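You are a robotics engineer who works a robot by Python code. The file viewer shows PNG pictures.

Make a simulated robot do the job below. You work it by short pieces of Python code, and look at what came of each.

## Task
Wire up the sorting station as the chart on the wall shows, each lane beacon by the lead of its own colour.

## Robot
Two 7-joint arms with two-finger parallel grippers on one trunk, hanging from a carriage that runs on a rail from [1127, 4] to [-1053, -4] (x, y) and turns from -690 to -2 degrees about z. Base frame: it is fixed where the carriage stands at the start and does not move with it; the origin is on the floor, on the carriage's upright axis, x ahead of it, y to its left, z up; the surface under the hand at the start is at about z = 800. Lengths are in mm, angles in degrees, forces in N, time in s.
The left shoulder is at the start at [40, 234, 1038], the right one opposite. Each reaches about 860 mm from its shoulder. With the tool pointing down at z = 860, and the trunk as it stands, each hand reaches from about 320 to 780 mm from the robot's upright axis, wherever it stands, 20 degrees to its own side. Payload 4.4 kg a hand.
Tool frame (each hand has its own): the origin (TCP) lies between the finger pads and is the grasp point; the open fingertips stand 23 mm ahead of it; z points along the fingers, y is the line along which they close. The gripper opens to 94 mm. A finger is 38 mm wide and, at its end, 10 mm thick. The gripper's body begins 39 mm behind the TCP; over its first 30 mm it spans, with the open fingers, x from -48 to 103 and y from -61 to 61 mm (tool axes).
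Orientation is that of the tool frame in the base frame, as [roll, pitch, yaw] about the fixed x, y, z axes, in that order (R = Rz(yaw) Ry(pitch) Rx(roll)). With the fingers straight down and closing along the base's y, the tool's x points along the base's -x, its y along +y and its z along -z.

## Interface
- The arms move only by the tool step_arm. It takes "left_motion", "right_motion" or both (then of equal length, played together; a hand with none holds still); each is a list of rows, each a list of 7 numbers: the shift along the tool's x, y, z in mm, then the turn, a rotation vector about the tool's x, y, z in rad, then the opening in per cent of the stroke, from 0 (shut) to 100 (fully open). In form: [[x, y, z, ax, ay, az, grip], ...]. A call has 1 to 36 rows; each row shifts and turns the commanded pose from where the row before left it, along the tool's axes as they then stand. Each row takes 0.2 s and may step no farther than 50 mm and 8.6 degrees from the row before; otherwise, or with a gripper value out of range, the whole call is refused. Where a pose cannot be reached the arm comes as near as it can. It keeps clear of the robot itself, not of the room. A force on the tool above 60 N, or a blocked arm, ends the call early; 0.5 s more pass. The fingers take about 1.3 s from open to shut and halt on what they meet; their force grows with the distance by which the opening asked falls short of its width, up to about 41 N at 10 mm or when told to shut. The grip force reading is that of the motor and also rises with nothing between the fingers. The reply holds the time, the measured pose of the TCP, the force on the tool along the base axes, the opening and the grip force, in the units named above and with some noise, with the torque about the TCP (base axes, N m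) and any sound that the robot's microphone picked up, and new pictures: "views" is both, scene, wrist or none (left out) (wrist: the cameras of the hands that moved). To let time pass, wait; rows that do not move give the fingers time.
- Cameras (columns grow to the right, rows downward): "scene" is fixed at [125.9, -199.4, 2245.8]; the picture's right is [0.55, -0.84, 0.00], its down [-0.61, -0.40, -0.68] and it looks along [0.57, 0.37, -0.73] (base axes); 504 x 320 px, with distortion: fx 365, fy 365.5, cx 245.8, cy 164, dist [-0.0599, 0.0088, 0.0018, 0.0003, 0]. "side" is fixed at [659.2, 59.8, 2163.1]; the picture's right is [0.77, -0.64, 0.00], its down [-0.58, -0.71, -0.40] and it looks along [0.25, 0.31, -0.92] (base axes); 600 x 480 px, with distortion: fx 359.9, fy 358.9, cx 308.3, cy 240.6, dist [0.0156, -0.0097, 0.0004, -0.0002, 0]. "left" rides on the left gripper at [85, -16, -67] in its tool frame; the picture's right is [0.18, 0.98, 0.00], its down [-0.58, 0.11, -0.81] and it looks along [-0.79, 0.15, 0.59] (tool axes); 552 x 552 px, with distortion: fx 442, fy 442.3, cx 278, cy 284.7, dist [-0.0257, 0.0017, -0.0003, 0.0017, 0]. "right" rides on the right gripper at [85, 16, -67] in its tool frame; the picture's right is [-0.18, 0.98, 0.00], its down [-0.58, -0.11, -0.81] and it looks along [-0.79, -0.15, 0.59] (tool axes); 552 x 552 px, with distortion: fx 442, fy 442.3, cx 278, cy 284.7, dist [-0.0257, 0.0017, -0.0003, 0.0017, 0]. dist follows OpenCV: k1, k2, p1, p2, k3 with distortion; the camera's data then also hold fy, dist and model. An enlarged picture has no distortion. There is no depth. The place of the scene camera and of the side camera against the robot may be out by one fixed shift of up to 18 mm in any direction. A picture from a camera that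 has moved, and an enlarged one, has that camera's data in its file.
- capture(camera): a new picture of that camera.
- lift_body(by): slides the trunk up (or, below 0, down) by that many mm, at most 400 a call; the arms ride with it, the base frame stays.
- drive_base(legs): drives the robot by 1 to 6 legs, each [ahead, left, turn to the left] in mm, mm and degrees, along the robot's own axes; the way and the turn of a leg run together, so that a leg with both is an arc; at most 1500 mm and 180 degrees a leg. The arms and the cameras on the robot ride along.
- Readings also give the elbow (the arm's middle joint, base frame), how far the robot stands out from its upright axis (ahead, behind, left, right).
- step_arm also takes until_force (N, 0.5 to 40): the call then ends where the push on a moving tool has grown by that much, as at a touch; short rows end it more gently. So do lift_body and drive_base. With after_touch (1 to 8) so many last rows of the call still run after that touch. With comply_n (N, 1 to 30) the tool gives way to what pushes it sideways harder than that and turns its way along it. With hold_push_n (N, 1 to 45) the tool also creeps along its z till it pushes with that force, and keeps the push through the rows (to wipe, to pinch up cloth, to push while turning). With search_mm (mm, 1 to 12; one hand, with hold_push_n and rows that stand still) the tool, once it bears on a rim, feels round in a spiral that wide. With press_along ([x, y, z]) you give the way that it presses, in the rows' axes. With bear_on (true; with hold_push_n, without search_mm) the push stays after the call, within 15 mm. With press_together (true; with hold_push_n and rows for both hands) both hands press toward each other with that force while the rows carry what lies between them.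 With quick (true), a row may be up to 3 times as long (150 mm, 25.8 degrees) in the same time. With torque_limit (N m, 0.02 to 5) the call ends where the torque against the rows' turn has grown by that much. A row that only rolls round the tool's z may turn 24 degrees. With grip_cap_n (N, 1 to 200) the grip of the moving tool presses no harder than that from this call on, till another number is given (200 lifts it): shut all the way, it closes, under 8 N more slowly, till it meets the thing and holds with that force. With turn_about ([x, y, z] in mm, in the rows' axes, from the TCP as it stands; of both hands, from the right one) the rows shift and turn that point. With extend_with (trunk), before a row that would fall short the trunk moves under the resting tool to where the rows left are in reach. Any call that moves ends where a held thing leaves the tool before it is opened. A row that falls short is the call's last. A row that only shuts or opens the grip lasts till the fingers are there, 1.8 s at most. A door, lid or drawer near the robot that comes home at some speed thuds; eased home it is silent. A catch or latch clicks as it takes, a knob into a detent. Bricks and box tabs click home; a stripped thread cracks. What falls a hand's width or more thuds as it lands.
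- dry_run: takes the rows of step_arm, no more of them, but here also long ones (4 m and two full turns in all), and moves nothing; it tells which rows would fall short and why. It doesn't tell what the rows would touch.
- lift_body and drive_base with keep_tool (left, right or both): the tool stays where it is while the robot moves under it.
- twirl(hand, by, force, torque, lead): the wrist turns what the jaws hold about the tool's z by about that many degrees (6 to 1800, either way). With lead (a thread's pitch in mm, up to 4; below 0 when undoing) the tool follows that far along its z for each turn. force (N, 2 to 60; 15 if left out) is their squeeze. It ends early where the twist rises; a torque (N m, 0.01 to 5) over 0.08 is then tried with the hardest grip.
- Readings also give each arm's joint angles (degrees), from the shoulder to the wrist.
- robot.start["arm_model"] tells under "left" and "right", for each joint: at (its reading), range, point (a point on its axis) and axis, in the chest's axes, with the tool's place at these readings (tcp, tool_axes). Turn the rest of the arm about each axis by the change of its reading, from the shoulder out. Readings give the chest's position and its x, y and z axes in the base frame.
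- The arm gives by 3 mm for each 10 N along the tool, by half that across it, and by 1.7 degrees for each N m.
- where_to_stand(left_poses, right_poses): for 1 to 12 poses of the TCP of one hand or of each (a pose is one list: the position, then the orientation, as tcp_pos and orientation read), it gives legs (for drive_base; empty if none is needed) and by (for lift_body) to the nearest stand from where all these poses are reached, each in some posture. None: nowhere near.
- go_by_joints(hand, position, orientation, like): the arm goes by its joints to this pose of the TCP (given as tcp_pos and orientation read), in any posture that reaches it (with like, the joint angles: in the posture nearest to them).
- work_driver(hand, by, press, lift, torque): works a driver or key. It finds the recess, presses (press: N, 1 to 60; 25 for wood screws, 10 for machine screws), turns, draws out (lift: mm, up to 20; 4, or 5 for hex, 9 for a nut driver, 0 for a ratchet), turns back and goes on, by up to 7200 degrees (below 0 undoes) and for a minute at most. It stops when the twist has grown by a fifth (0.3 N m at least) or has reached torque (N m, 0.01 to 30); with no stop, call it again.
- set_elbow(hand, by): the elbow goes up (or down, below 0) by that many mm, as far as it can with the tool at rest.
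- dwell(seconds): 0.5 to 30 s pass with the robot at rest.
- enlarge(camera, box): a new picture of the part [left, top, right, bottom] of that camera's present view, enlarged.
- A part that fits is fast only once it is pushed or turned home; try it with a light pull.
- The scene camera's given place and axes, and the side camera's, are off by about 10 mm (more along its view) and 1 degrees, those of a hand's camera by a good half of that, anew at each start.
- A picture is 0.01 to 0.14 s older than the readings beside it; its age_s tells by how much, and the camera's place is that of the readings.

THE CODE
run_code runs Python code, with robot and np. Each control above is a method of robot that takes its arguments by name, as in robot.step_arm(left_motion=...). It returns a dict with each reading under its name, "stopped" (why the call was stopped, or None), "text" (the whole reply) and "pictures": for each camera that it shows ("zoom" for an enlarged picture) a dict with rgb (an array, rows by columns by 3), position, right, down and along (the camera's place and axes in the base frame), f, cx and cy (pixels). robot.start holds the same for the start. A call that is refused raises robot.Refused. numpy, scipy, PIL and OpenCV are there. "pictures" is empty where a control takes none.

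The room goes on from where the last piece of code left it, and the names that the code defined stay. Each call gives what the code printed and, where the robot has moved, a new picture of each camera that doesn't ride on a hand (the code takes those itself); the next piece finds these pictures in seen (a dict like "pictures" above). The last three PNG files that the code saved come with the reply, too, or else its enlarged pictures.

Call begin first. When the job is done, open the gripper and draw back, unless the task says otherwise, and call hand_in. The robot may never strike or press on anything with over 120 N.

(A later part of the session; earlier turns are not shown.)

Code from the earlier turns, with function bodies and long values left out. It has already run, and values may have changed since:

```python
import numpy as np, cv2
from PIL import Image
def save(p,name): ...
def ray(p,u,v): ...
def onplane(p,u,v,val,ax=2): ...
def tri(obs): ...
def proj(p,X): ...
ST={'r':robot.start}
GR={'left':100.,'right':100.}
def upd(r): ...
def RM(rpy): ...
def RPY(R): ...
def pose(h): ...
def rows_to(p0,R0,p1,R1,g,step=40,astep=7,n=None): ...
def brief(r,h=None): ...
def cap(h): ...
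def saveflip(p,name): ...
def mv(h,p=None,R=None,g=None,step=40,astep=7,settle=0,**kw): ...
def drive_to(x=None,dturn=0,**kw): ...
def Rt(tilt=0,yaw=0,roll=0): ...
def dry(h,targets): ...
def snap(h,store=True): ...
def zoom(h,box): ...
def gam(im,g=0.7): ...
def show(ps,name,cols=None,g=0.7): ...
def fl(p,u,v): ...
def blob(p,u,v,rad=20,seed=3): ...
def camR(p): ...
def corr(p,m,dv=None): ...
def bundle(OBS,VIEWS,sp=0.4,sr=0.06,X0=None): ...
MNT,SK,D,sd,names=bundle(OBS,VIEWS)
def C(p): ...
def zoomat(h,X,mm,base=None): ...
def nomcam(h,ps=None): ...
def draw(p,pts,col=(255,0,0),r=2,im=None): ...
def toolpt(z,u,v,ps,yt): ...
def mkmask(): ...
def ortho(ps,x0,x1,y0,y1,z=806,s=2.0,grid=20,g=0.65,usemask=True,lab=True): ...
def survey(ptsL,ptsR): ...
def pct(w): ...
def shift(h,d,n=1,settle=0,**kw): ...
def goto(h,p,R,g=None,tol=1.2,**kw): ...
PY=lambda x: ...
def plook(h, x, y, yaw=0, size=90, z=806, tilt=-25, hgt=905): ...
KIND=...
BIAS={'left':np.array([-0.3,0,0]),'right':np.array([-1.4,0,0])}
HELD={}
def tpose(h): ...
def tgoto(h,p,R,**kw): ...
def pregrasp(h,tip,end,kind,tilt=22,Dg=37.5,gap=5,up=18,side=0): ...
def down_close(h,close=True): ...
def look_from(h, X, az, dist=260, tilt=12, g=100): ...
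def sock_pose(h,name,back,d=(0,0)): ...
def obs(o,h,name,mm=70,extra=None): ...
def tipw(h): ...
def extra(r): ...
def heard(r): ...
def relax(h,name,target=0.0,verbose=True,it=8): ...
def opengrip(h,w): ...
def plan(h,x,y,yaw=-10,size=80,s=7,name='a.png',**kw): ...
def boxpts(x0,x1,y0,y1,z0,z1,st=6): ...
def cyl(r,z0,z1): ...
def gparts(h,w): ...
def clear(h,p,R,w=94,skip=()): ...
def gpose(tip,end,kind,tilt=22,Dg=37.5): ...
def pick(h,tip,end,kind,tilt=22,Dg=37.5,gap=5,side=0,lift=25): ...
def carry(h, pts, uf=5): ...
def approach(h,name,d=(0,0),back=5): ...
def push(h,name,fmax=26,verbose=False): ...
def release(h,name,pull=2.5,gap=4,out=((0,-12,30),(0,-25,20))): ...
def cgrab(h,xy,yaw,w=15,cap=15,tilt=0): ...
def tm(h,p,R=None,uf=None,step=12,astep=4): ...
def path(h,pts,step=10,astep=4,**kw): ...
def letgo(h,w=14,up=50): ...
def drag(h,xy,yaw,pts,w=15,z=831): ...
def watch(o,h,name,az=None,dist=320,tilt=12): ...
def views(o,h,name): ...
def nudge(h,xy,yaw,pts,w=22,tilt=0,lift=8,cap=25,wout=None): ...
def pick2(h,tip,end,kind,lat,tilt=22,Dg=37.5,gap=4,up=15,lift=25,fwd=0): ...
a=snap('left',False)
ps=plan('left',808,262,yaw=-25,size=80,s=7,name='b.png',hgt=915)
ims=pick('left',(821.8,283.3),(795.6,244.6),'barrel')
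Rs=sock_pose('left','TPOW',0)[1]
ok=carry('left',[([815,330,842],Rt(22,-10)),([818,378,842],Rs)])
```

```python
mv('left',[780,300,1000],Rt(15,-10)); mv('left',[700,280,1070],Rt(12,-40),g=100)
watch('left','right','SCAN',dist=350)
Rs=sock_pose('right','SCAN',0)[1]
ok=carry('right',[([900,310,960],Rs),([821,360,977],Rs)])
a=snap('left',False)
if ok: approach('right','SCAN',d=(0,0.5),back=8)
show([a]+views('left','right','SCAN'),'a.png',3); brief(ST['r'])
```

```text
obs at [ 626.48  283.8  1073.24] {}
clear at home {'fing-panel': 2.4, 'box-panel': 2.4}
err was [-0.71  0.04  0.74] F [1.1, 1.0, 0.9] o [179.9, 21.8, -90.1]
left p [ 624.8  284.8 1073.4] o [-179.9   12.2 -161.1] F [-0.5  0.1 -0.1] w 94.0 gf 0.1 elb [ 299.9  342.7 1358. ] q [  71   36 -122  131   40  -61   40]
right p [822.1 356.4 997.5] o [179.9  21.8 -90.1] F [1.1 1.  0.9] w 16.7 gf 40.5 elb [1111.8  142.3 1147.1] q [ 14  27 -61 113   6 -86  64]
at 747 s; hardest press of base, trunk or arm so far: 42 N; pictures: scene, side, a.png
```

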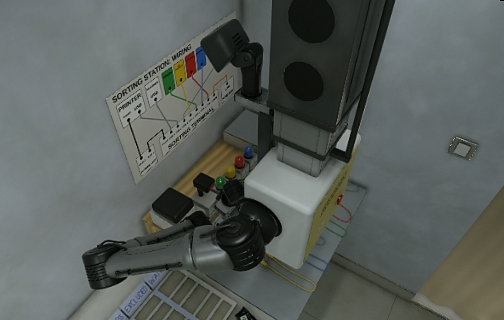

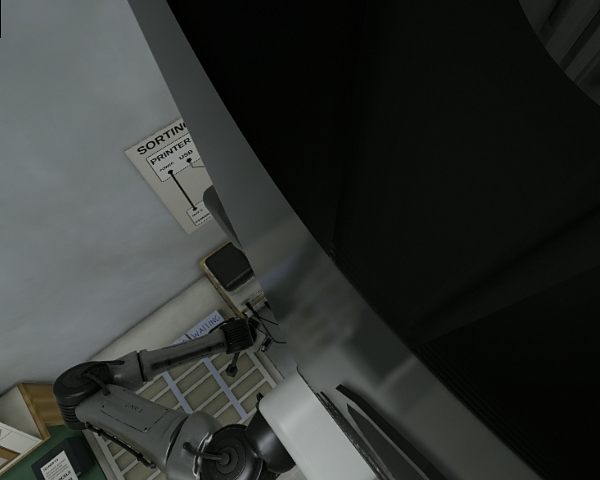

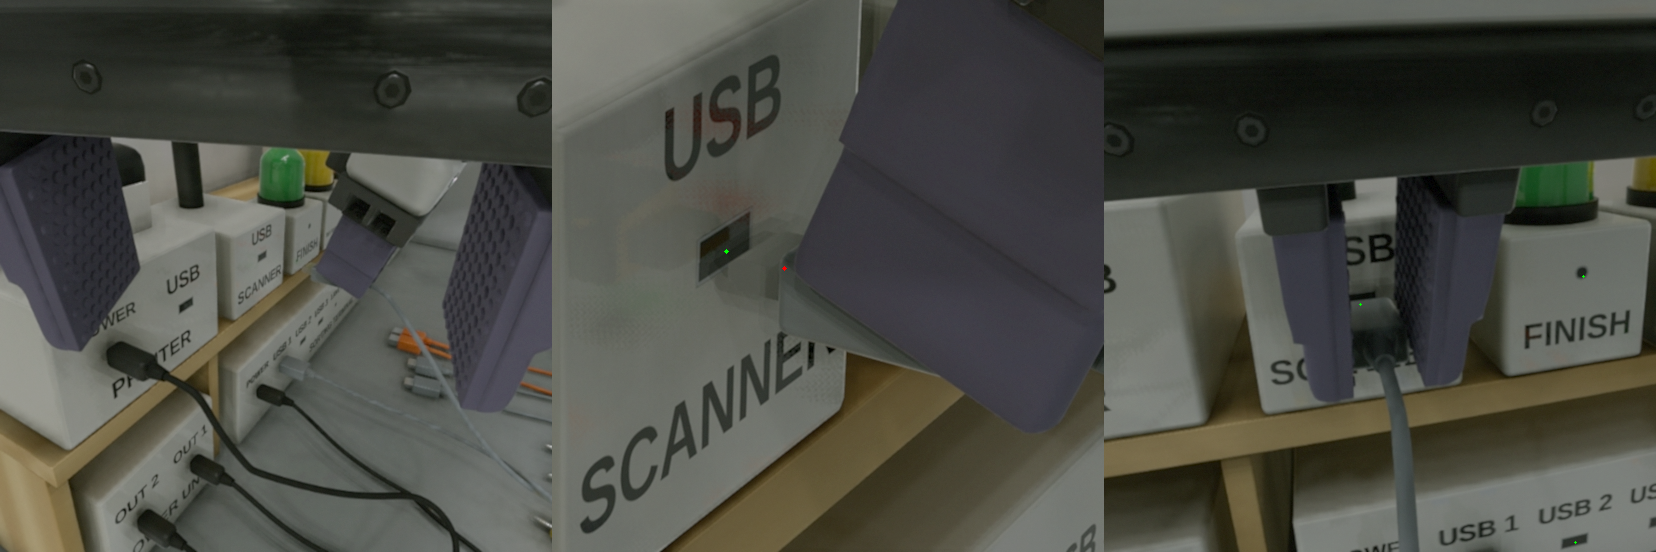

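```python
H=HELD['right']; H['tip']=H['tip']+4.5*H['ax']/np.linalg.norm(H['ax']); H['tip'][1]=0
shift('right',[0,0,0.4],settle=1)
s=push('right','SCAN')
a=zoomat('left',SK['SCAN']+[0,-15,0],70)
if s=='home': release('right','SCAN',out=((0,-18,25),(0,-30,25)))
z=zoomat('left',SK['SCAN']+[0,-15,0],70); n=snap('left',False)
show([a,z,n],'a.png')
```

```text
-0.9/-0 -0.1/1 0.4/1 1.4/2 2.4/4 2.5/6 4.0/6 3.3/7 3.5/10 4.7/9 4.8/12 7.1/9 8.8/9*heard: snap 10.1/12 10.0/13
home tip [-0.3   9.98  0.85] F [  1.3 -13.    1.4] w 16.7
pull [-0.4, 3.2, -0.2] moved -0.01 []
rest [-0.33  9.99  0.92] [1.1, -2.0, 0.2]
at 773 s; hardest press of base, trunk or arm so far: 42 N; pictures: scene, side, a.png
```

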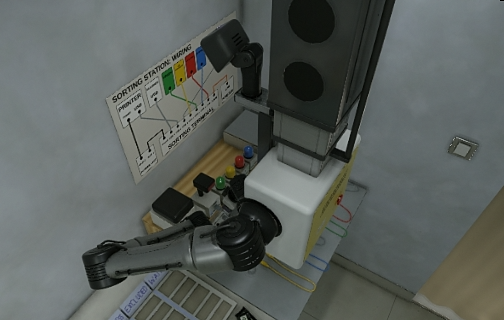

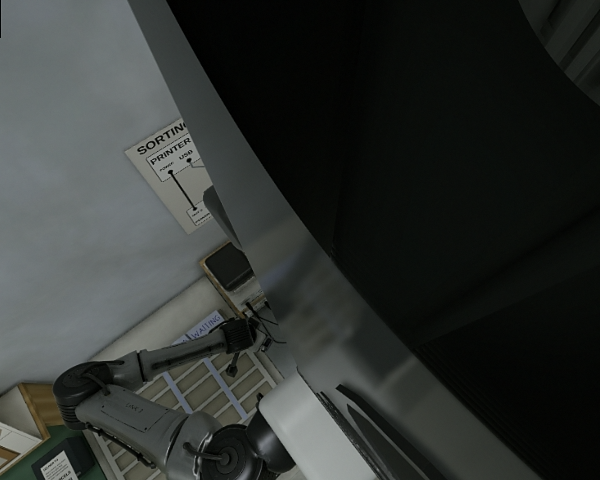

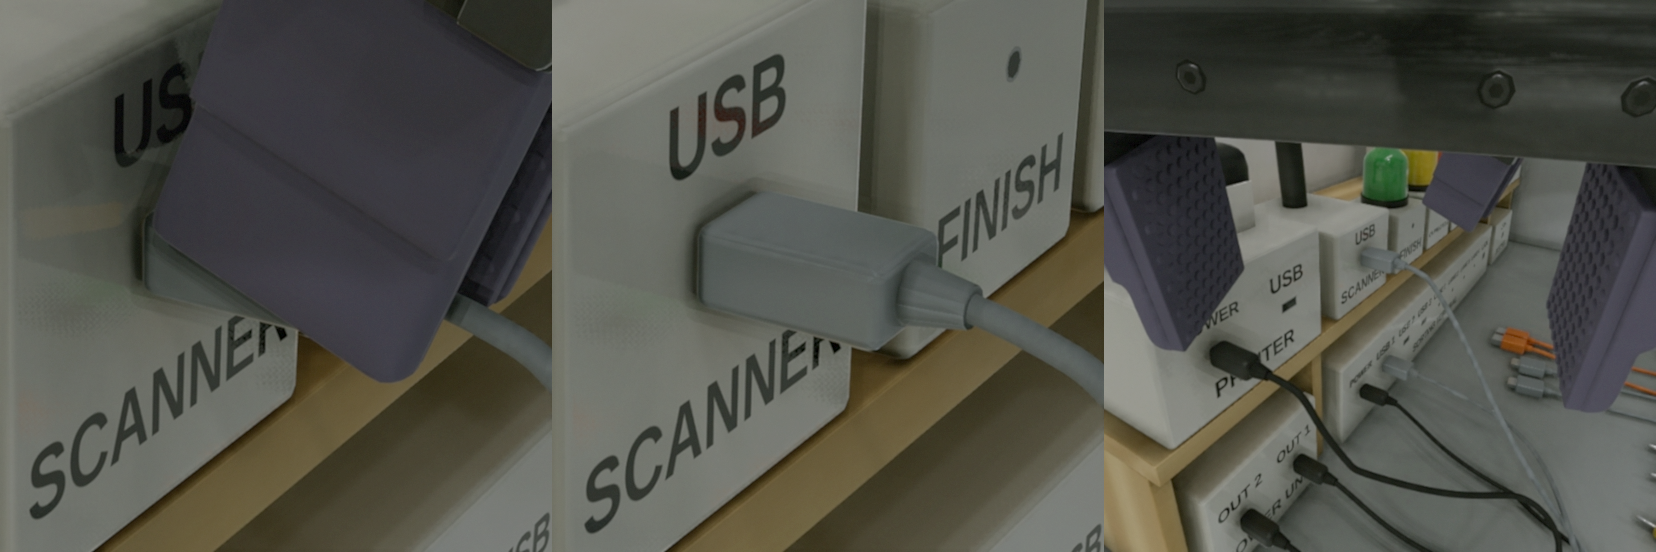

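```python
mv('left',[560,200,1060],Rt(10,-30))
mv('right',[900,250,1060],Rt(0,0),g=100)
ps=survey([],[([880,20,1020],Rt(-28,8)),([900,190,1050],Rt(-28,8)),([1020,40,1020],Rt(-28,8))])
Image.fromarray(ortho(ps,700,1150,-120,400,s=1.6,grid=50,z=803)).save('a.png')
ps=plan('right',972,278,yaw=10,size=90,s=6.5,name='b.png',hgt=915)
```

```text
right [880.7, 19.7, 1019.5] [1180.2, -5.0, 1172.9] [-179.8, -28.4, -82.2]
right [899.1, 188.8, 1052.5] [1197.2, 159.0, 1207.3] [179.8, -27.9, -82.0]
right [1020.7, 38.9, 1019.0] [1295.3, 52.4, 1305.9] [180.0, -28.2, -82.1]
at 783 s; hardest press of base, trunk or arm so far: 42 N; pictures: scene, side, a.png, b.png
```

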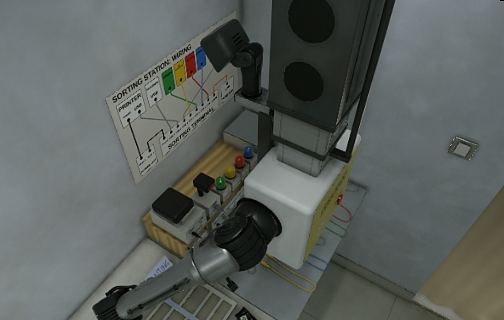

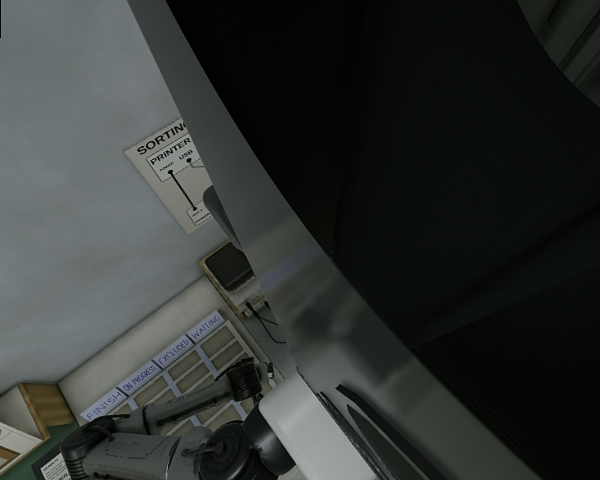

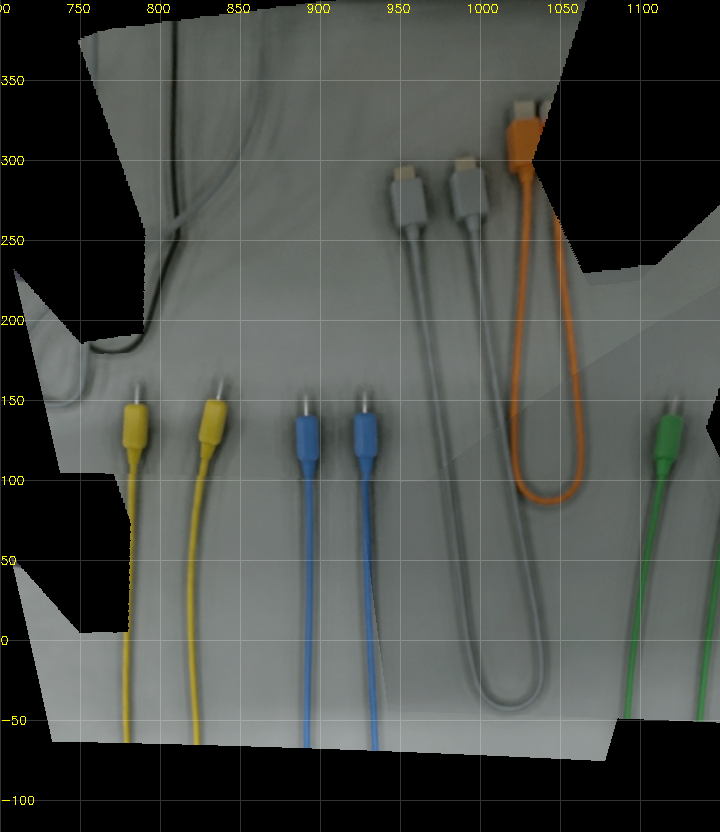

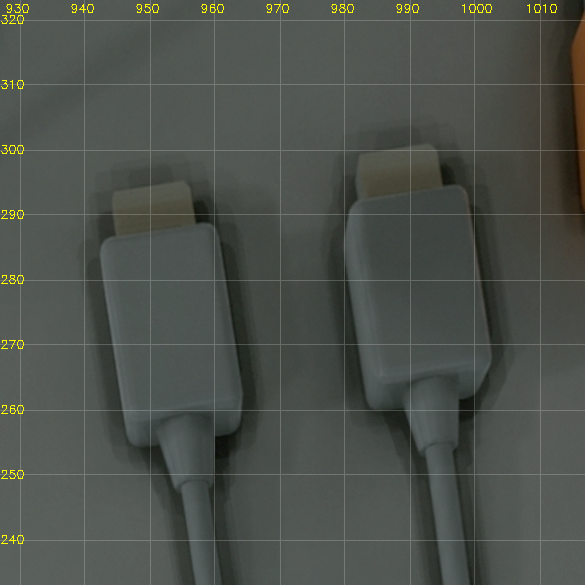

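```python
def plug(h,name,via,d=(0,0.6),out=((0,-12,30),(0,-25,20))):
    Rs=sock_pose(h,name,0)[1]; t=HELD[h]['tilt']
    pts=[(v[:3],Rt(t,v[3]) if len(v)>3 else Rs) for v in via]+[(SK[name]+[0,-24,0],Rs)]
    if not carry(h,pts): return 'carry',[snap(h,False)]
    approach(h,name,d=d); n=snap(h,False); ims=[draw(n,list(SK.values()),(0,255,0),1)]
    s=push(h,name)
    if s=='home': release(h,name,out=out)
    ims.append(snap(h,False)); return s,ims
ims=pick('right',(950.2,294.3),(956.7,248.2),'usb')
s,i2=plug('right','USB2',[(925,330,842)])
show(ims+i2,'a.png',2)
```

```text
clear {}
touch True off [1.32 0.66 0.28] F [0.4, -0.5, -0.7]
w 16.6 gf 41.0 F [-0.5, 0.3, -0.7] tip in tool [-26.04   0.    33.68]
lifted [-0.6, 0.5, -1.0] 16.6 None
clear at home {'fing-panel': 2.2, 'box-panel': 2.1}
err was [-1.13 -0.15 -0.61] F [0.3, -0.8, 0.1] o [179.8, 21.6, -89.8]
-4.1/0 -1.0/0 1.0/-0 0.3/3 0.7/4 1.9/4 2.3/6 3.0/8 3.2/8 3.7/9 4.2/10 4.0/12 7.7/10*heard: snap 9.5/11 9.6/12
home tip [-1.5   9.55  0.66] F [  0.2 -12.3   1.9] w 16.6
pull [0.3, 2.3, -0.6] moved -0.05 []
rest [-1.38  9.5   0.61] [0.0, -0.5, -0.3]
at 827 s; hardest press of base, trunk or arm so far: 42 N; pictures: scene, side, a.png
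```

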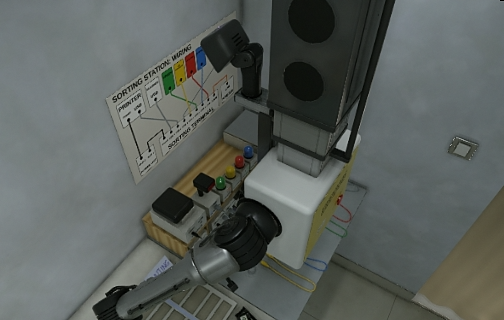

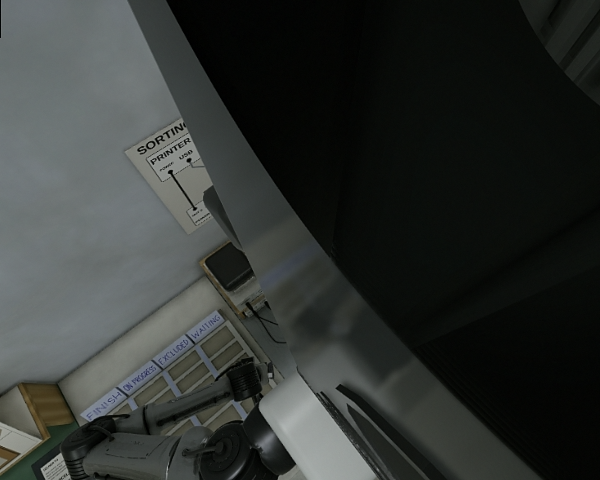

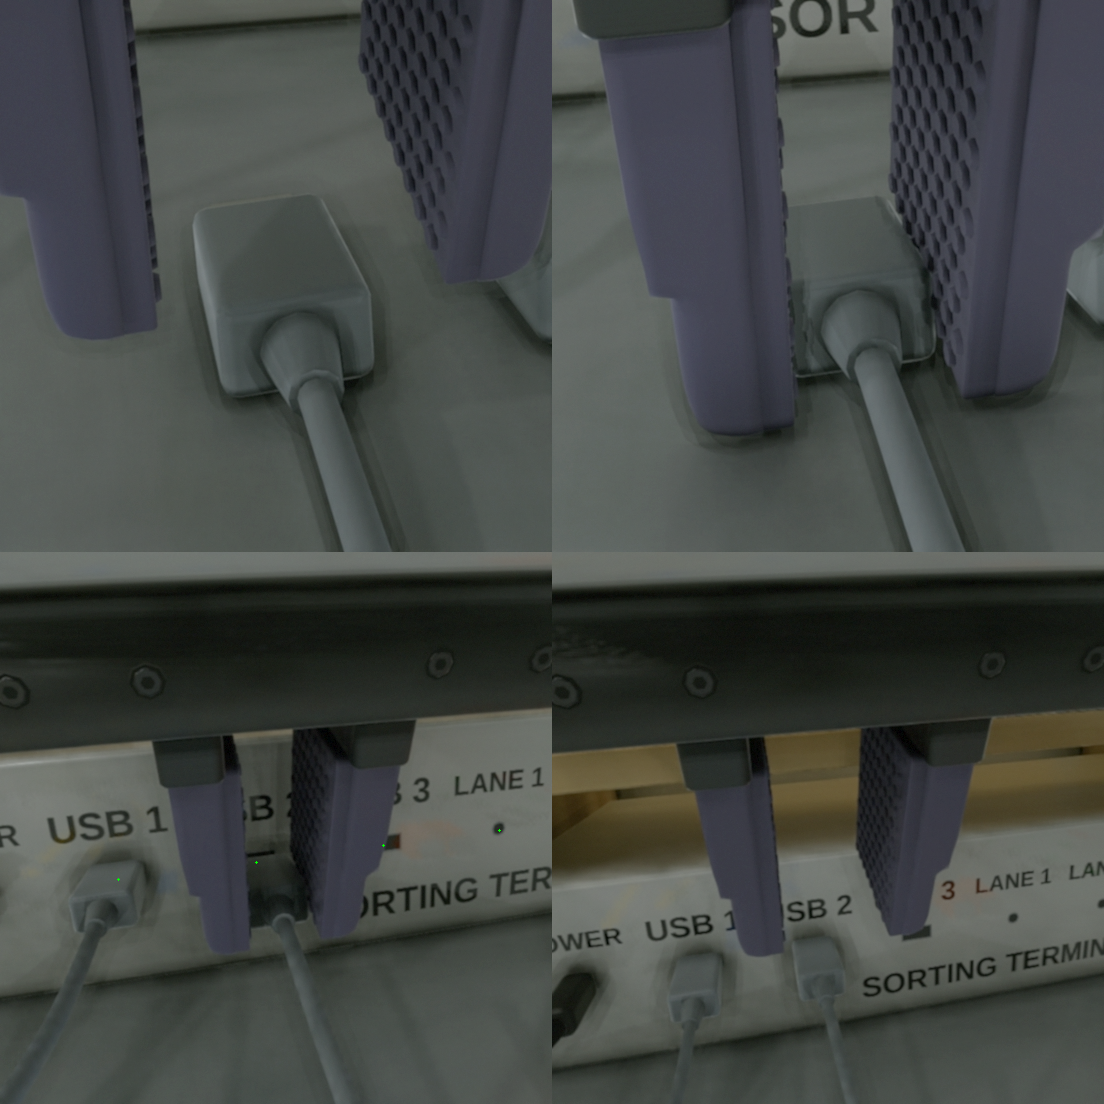

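```python
BIAS['right']=np.array([-0.8,0,0])
mv('right',[960,290,960],Rt(0,0),g=100)
ps=plook('right',990,320,yaw=10,size=150,hgt=945)
Image.fromarray(ortho(ps,910,1080,230,400,s=4.5,grid=10)).save('a.png')
```

```text
at 829 s; hardest press of base, trunk or arm so far: 42 N; pictures: scene, side, a.png
```

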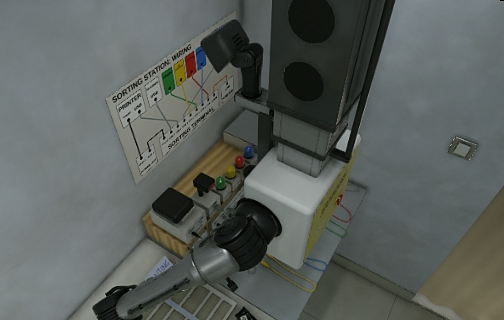

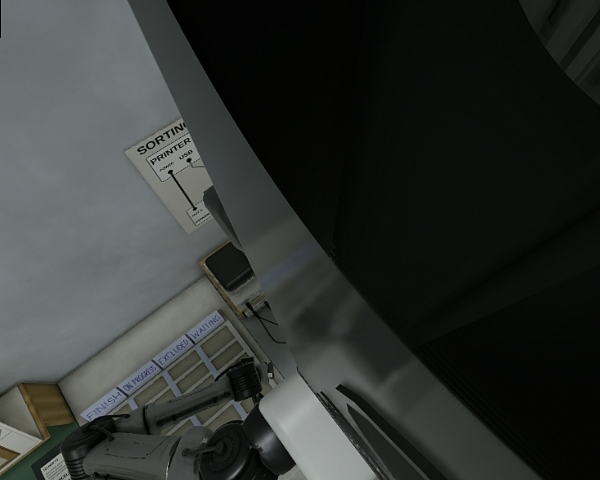

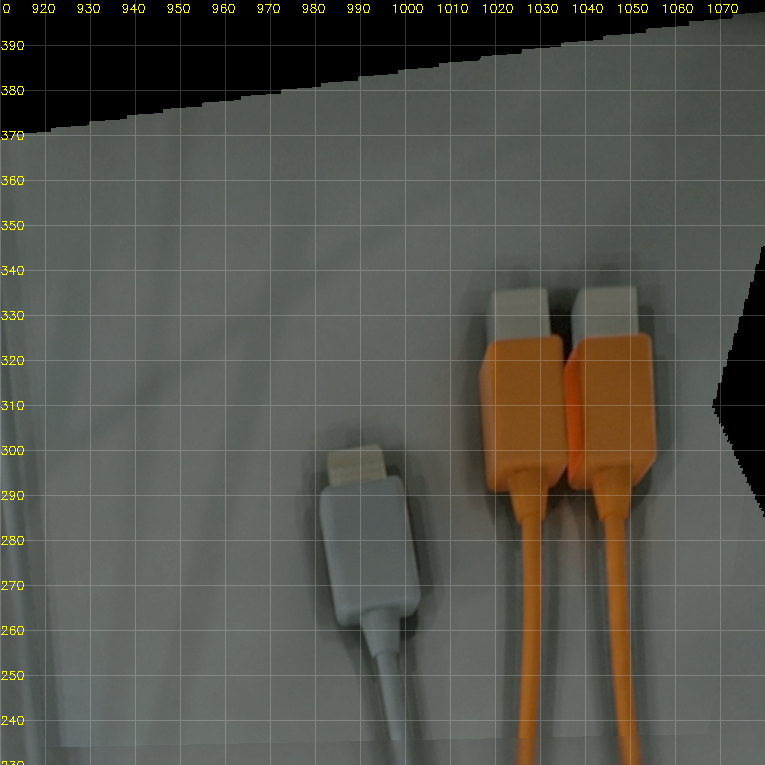

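```python
mv('left',[470,220,1040],Rt(10,-50))
ims=pick('right',(988.3,300.5),(995.3,254.5),'usb',gap=4)
s,i2=plug('right','PUSB',[(950,300,920),(880,310,1010),(730,330,1010)],out=((0,-18,25),(0,-30,25)))
show(ims[1:]+i2+[snap('left',False)],'a.png',2)
```

```text
clear {}
touch True off [ 1.11 -0.5   0.68] F [0.7, 0.1, 0.7]
w 16.4 gf 40.7 F [-0.1, 1.0, -0.1] tip in tool [-26.85   0.    34.36]
lifted [-0.5, 0.1, -0.7] 16.4 None
clear at home {'fing-panel': 3.5, 'box-panel': 3.9}
err was [-0.3   1.67 -0.41] F [-0.8, -0.6, -1.2] o [180.0, 22.3, -89.7]
-3.5/1 -0.9/-0 -0.4/1 0.5/-0 2.2/1 3.6/1 4.4/3 4.4/2 4.7/3 5.6/7 5.9/7 6.7/9 6.0/10 6.4/12 10.0/8 10.7/8*heard: snap 11.4/11 11.4/13
home tip [-0.4  11.43  1.81] F [  0.9 -12.9   0.7] w 16.4
pull [0.6, 3.6, -0.4] moved -0.02 []
rest [-0.4  11.4   1.87] [-0.5, -0.3, 0.3]
at 891 s; hardest press of base, trunk or arm so far: 42 N; pictures: scene, side, a.png
```

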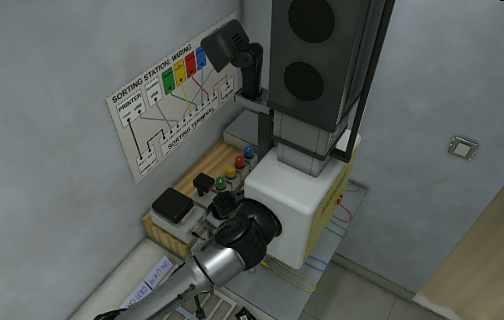

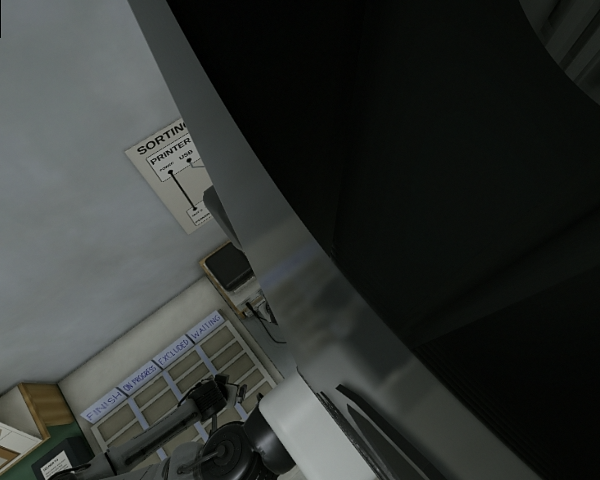

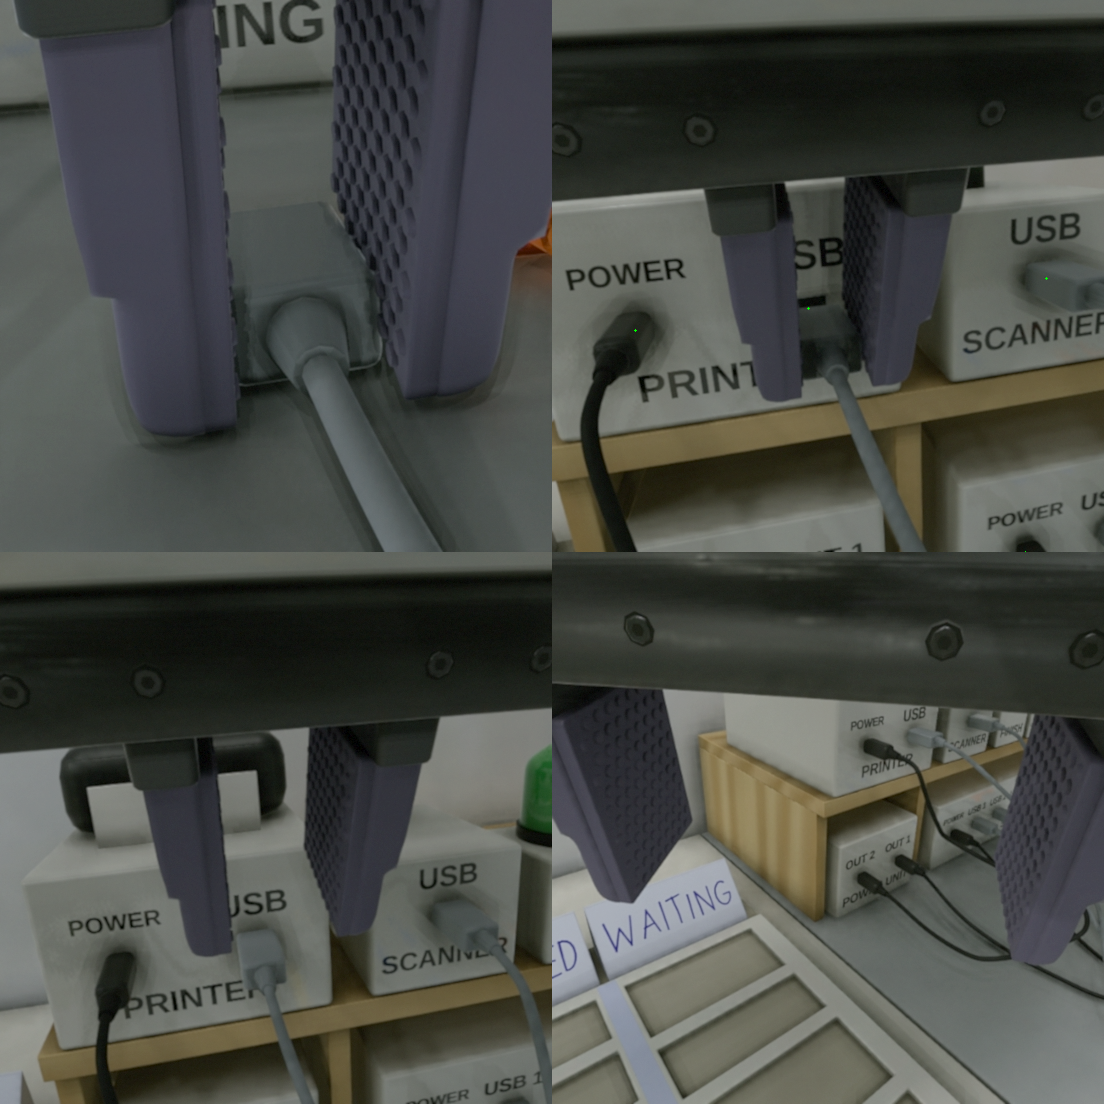

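```python
mv('right',[880,260,1080],Rt(0,0),g=100)
ps=survey([],[([860,10,1020],Rt(-28,8)),([900,190,1050],Rt(-28,8)),([1050,180,1050],Rt(-28,8)),([1050,-20,1020],Rt(-28,8)),([1250,-20,1020],Rt(-25,5)),([1250,160,1040],Rt(-25,5))])
Image.fromarray(ortho(ps,700,1430,-120,400,s=1.6,grid=50,z=803)).save('a.png')
```

```text
right [857.0, 9.2, 1021.2] [1164.3, 0.7, 1164.2] [179.5, -28.1, -82.3]
right [899.8, 191.0, 1050.5] [1197.4, 162.6, 1207.2] [-179.7, -28.2, -82.0]
right [1048.8, 180.4, 1049.6] [1301.3, 105.0, 1321.2] [179.8, -27.6, -81.8]
right [1051.0, -22.5, 1022.1] [1312.2, 35.3, 1340.4] [-179.7, -28.0, -82.0]
right [1252.2, -17.0, 1019.8] [1337.4, 40.9, 1478.4] [-179.9, -25.3, -85.3]
right [1248.0, 158.9, 1039.8] [1337.7, 54.3, 1449.1] [179.8, -24.9, -84.7]
at 902 s; hardest press of base, trunk or arm so far: 42 N; pictures: scene, side, a.png
```

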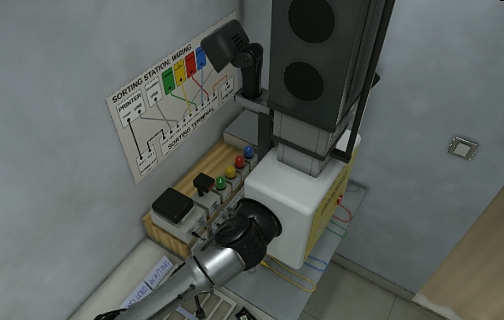

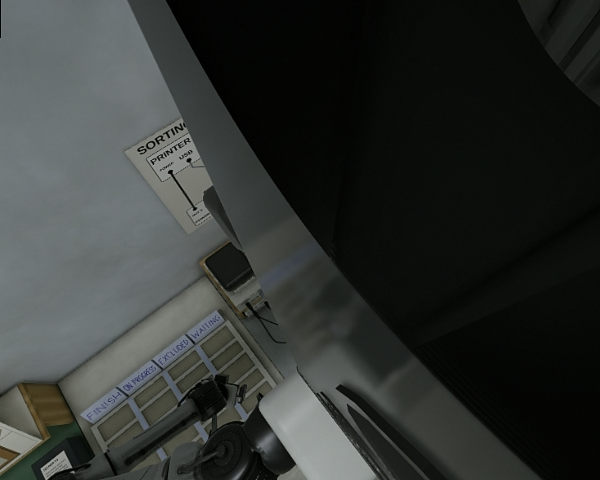

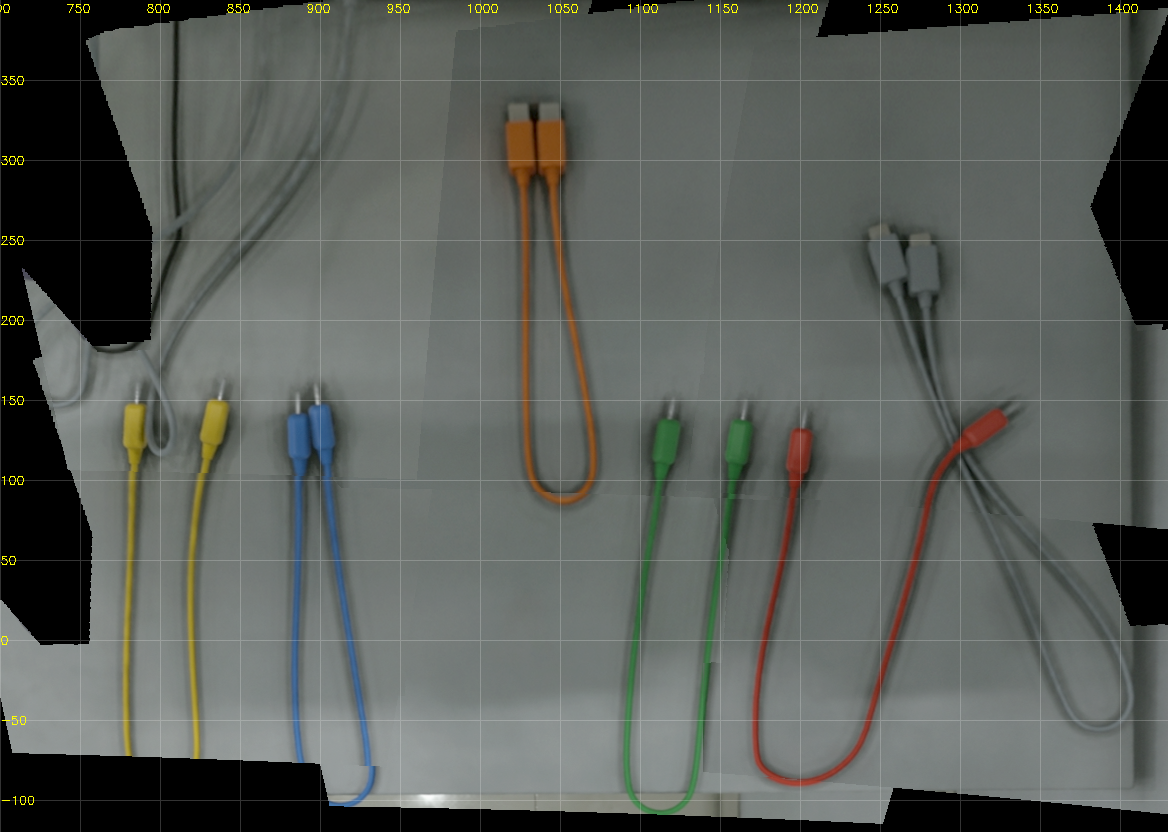

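```python
print(clear('right',np.array([1326,143,822.]),Rt(0,-54),22),clear('right',np.array([1326,55,822.]),Rt(0,17),14))
mv('right',[1300,140,950],Rt(0,-54))
i1=nudge('right',(1325,142),-54,[(1285,155,-30),(1250,165,-5)],w=25,lift=14)
mv('right',[1290,90,930],Rt(0,15))
i2=drag('right',(1326,55),19,[(1322,0,10),(1312,-55,3)],w=15)
mv('right',[1270,0,980],Rt(0,0),g=100)
ps=survey([],[([1260,-20,1020],Rt(-25,5)),([1250,100,1020],Rt(-25,5))])
Image.fromarray(ortho(ps,1080,1430,-100,300,s=2,grid=20,z=804)).save('a.png'); show(i1[:2]+i2[:2],'b.png',4)
```

```text
{} {}
touch True [1.3 1.  0.3]
w 12.1 gf 24.5
touch True [ 1.2 -0.7  3.4]
not closed
bad grip
right [1258.3, -18.7, 1019.6] [1333.7, 110.0, 1479.6] [179.8, -25.3, -84.7]
right [1251.1, 101.2, 1019.9] [1339.5, 74.9, 1467.3] [-179.9, -24.9, -84.9]
at 933 s; hardest press of base, trunk or arm so far: 42 N; pictures: scene, side, a.png
```

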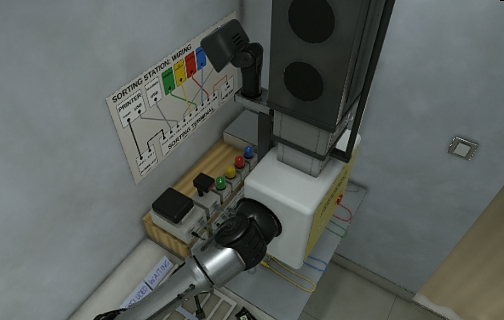

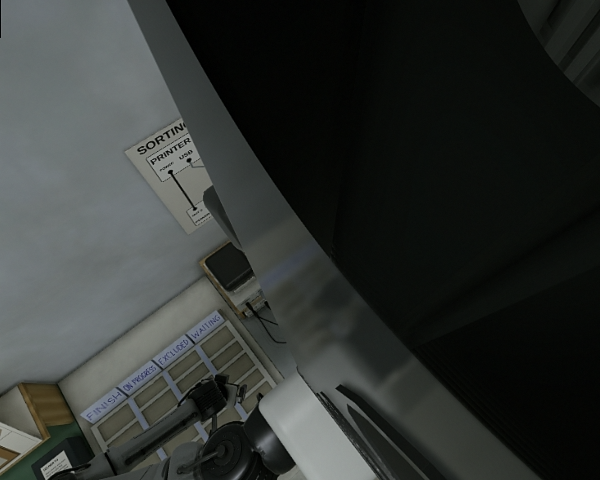

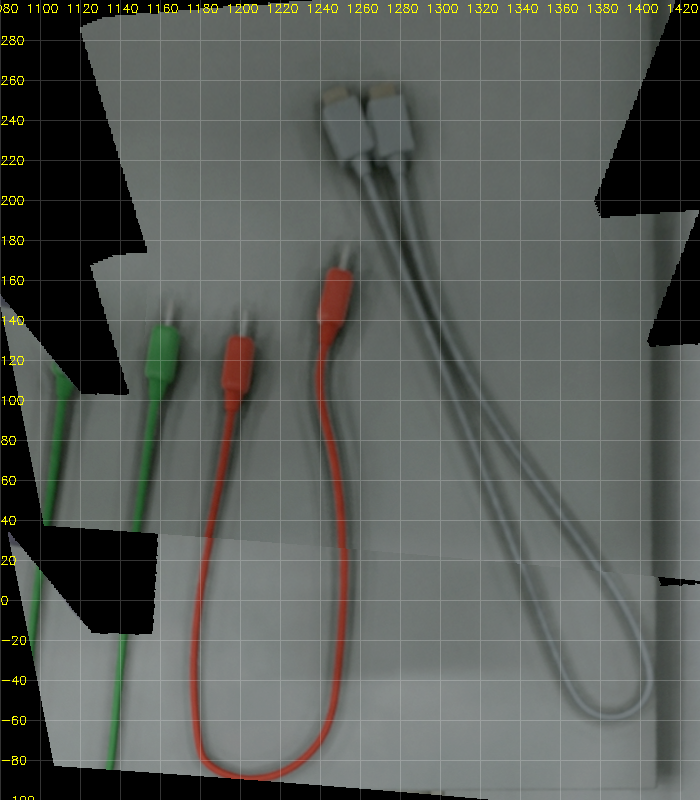

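```python
def drag(h,xy,yaw,pts,w=15,z=831,wr=(2,5.5)):
    ims=cgrab(h,xy,yaw,w=w)
    if GR[h]!=0 or not wr[0]<ST['r'][h+'_width']<wr[1]:
        print('bad grip'); letgo(h,w); return ims
    shift(h,[0,0,min(z,835)-823],n=2)
    r=path(h,[([q[0],q[1],q[3] if len(q)>3 else z],Rt(0,q[2])) for q in pts],step=5,astep=3,until_force=4)
    if r['stopped']: return ims+[snap(h,False)]
    dz=tpose(h)[0][2]-825; shift(h,[0,0,-dz],n=int(dz/6)+1); ims.append(snap(h,False)); letgo(h,max(14,wr[1]+8)); return ims
mv('right',[1300,110,930],Rt(0,20))
i2=drag('right',(1310,108),23,[(1318,50,14),(1318,-5,6)],w=26,wr=(2,10),z=828)
mv('right',[1200,80,950],Rt(0,0))
i3=drag('right',(1070,128),6,[(1130,150,25,875),(1200,205,52,875),(1255,205,60,850)],z=875)
mv('right',[1220,120,1000],Rt(0,20),g=100)
ps=survey([],[([1260,-20,1020],Rt(-25,5)),([1240,150,1040],Rt(-25,5)),([1100,180,1040],Rt(-25,5))])
Image.fromarray(ortho(ps,980,1430,-100,400,s=1.8,grid=20,z=804)).save('a.png')
```

```text
touch True [-0.3 -2.8  0.6]
w 6.2 gf 30.3
touch True [-0.5  1.7  0.7]
w 3.5 gf 13.0
right [1259.8, -22.1, 1020.9] [1337.4, 74.7, 1477.9] [-179.7, -25.1, -85.3]
right [1240.2, 150.7, 1039.6] [1338.5, 52.1, 1451.1] [180.0, -24.8, -85.1]
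right [1099.7, 180.7, 1040.4] [1292.4, 15.6, 1298.8] [-180.0, -24.5, -85.2]
at 985 s; hardest press of base, trunk or arm so far: 42 N; pictures: scene, side, a.png
```

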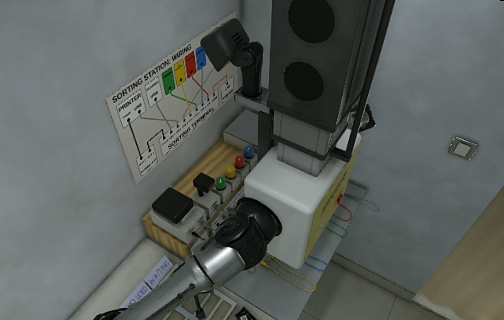

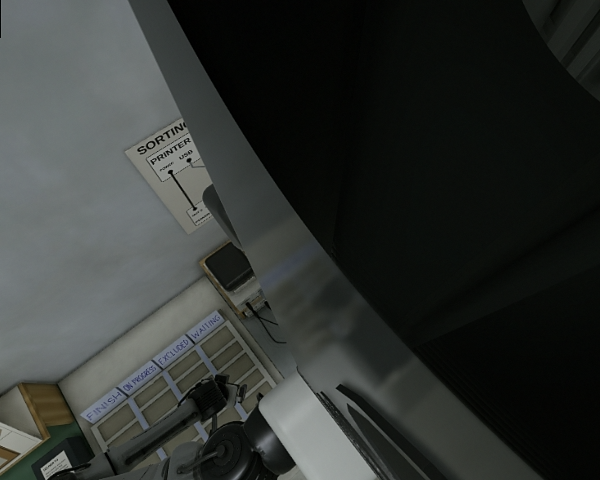

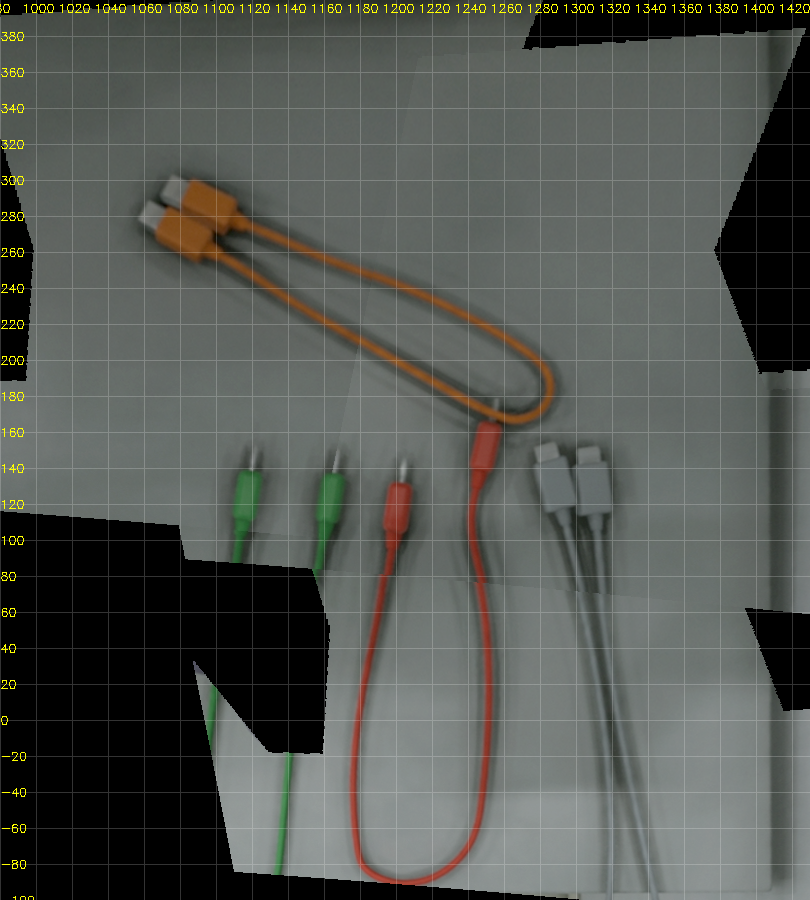

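```python
mv('right',[1140,250,950],Rt(0,60))
i3=drag('right',(1141,265),67,[(1178,303,42)],w=12,z=826)
mv('right',[1150,260,960],Rt(0,40),g=100)
ps=plook('right',1120,305,yaw=30,size=150,hgt=945)
Image.fromarray(ortho(ps,1040,1210,240,380,s=5,grid=10,z=807)).save('a.png')
```

```text
touch True [0.3 1.2 1.8]
w 3.3 gf 16.8
at 1004 s; hardest press of base, trunk or arm so far: 42 N; pictures: scene, side, a.png
```

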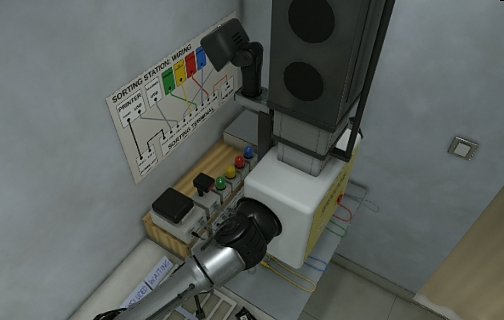

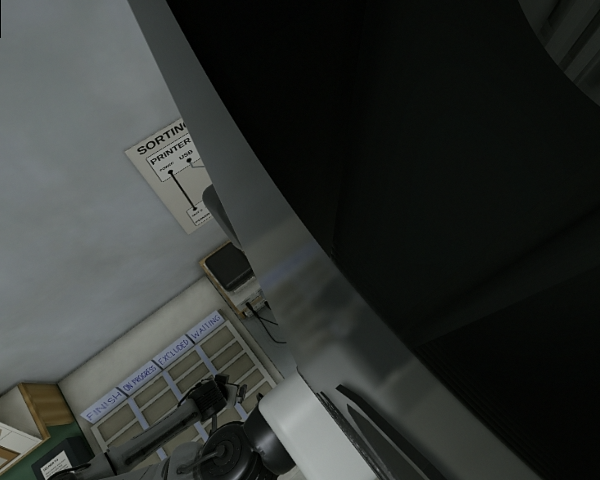

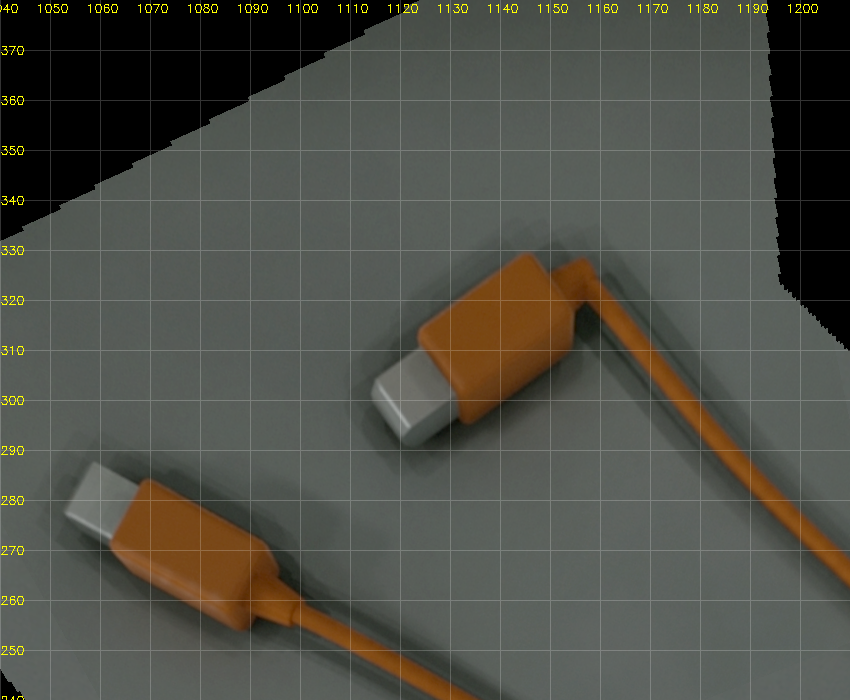

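```python
for p,yw in (([1125,302.3],125.6),([1112,305],90),([1106,320],51)): print(clear('right',np.array([*p,822.]),Rt(0,yw),28))
dry('right',[([1125,280,950],Rt(0,85)),([1125,302,900],Rt(0,125.6)),([1125,302,822],Rt(0,125.6)),([1106,320,828],Rt(0,51))])
mv('right',[1125,270,950],Rt(0,85)); mv('right',[1125,295,920],Rt(0,125))
i1=nudge('right',(1126,303),125.6,[(1110,306,88),(1106,320,51)],w=27,lift=6)
mv('right',[1130,260,960],Rt(0,40),g=100)
ps=plook('right',1100,295,yaw=40,size=110,hgt=925)
Image.fromarray(ortho(ps,1040,1160,240,345,s=6,grid=10,z=807)).save('a.png')
```

```text
{}
{}
{}
every row is in reach
touch True [0.9 0.8 1.7]
w 14.9 gf 21.5
at 1027 s; hardest press of base, trunk or arm so far: 42 N; pictures: scene, side, a.png
```

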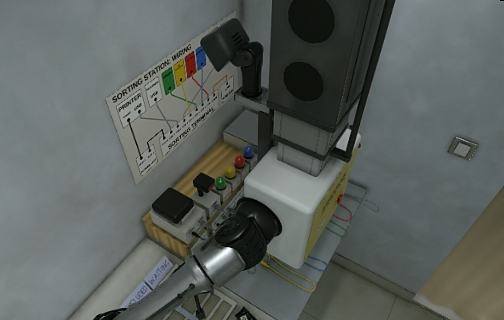

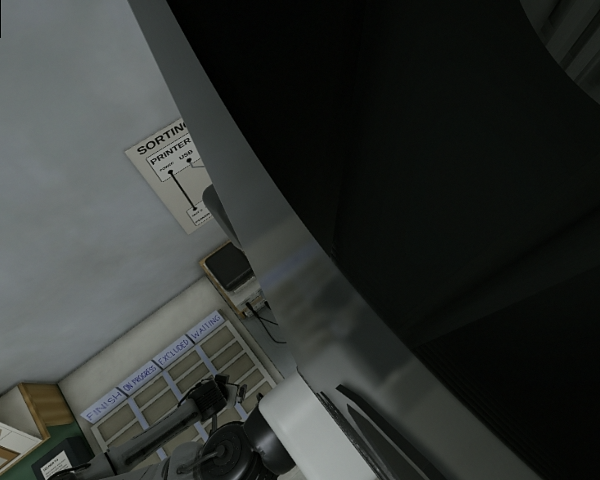

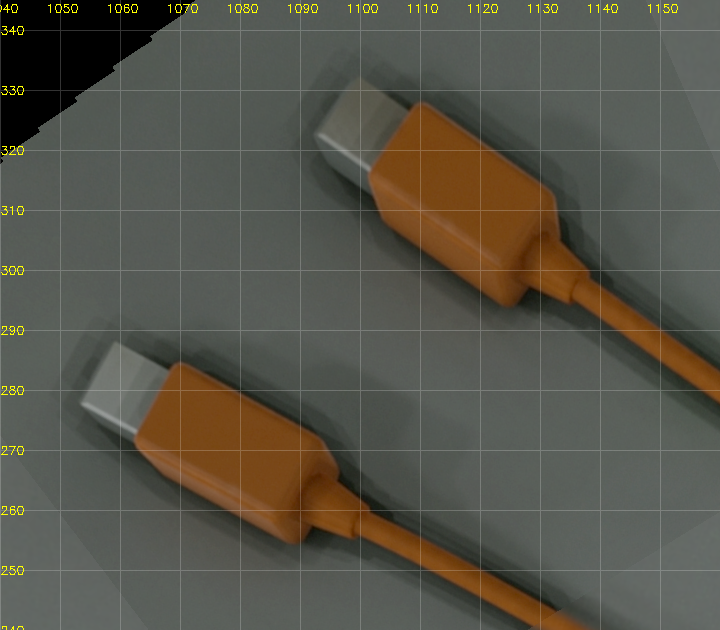

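```python
KIND['lan']=dict(nose=13.5,w=16,h=14)
ims=pick('right',(1096.5,326.3),(1136.8,297.2),'lan')
Rs=sock_pose('right','RLAN',0)[1]
ok=carry('right',[([1170,345,850],Rt(22,30)),([1260,360,850],Rt(22,8)),([1320,378,843],Rs)])
if ok: approach('right','RLAN',d=(0,0.7))
Po,Ro=look_from('left',SK['RLAN']+[0,-15,0],-68,500,16); print(Po,clear('left',Po,Ro))
dry('left',[([600,200,1100],Rt(10,-60)),([800,200,1080],Ro),(Po,Ro)])
show(ims+[draw(snap('right',False),list(SK.values()),(0,255,0),1)],'a.png')
```

```text
clear {}
touch True off [0.95 0.77 1.58] F [0.1, 0.4, 1.0]
w 14.4 gf 40.8 F [0.1, 0.4, 0.5] tip in tool [-31.14   0.    34.82]
lifted [-0.7, 0.2, -0.8] 14.4 None
clear at home {'fing-panel': 3.1, 'box-panel': 3.3}
err was [ 1.36 -0.78 -0.35] F [0.0, 0.1, 0.3] o [179.8, 22.0, -90.1]
[980.51 251.54 976.77] {}
left hand would fall short: row 3 (row 3: joint 4 at its end (1 is at the shoulder); short by 30.0 mm and 2.0 degrees; another posture of the arm reaches the last pose; with extend_with the robot looks for a place from which the rows are in reach)
at 1052 s; hardest press of base, trunk or arm so far: 42 N; pictures: scene, side, a.png
```

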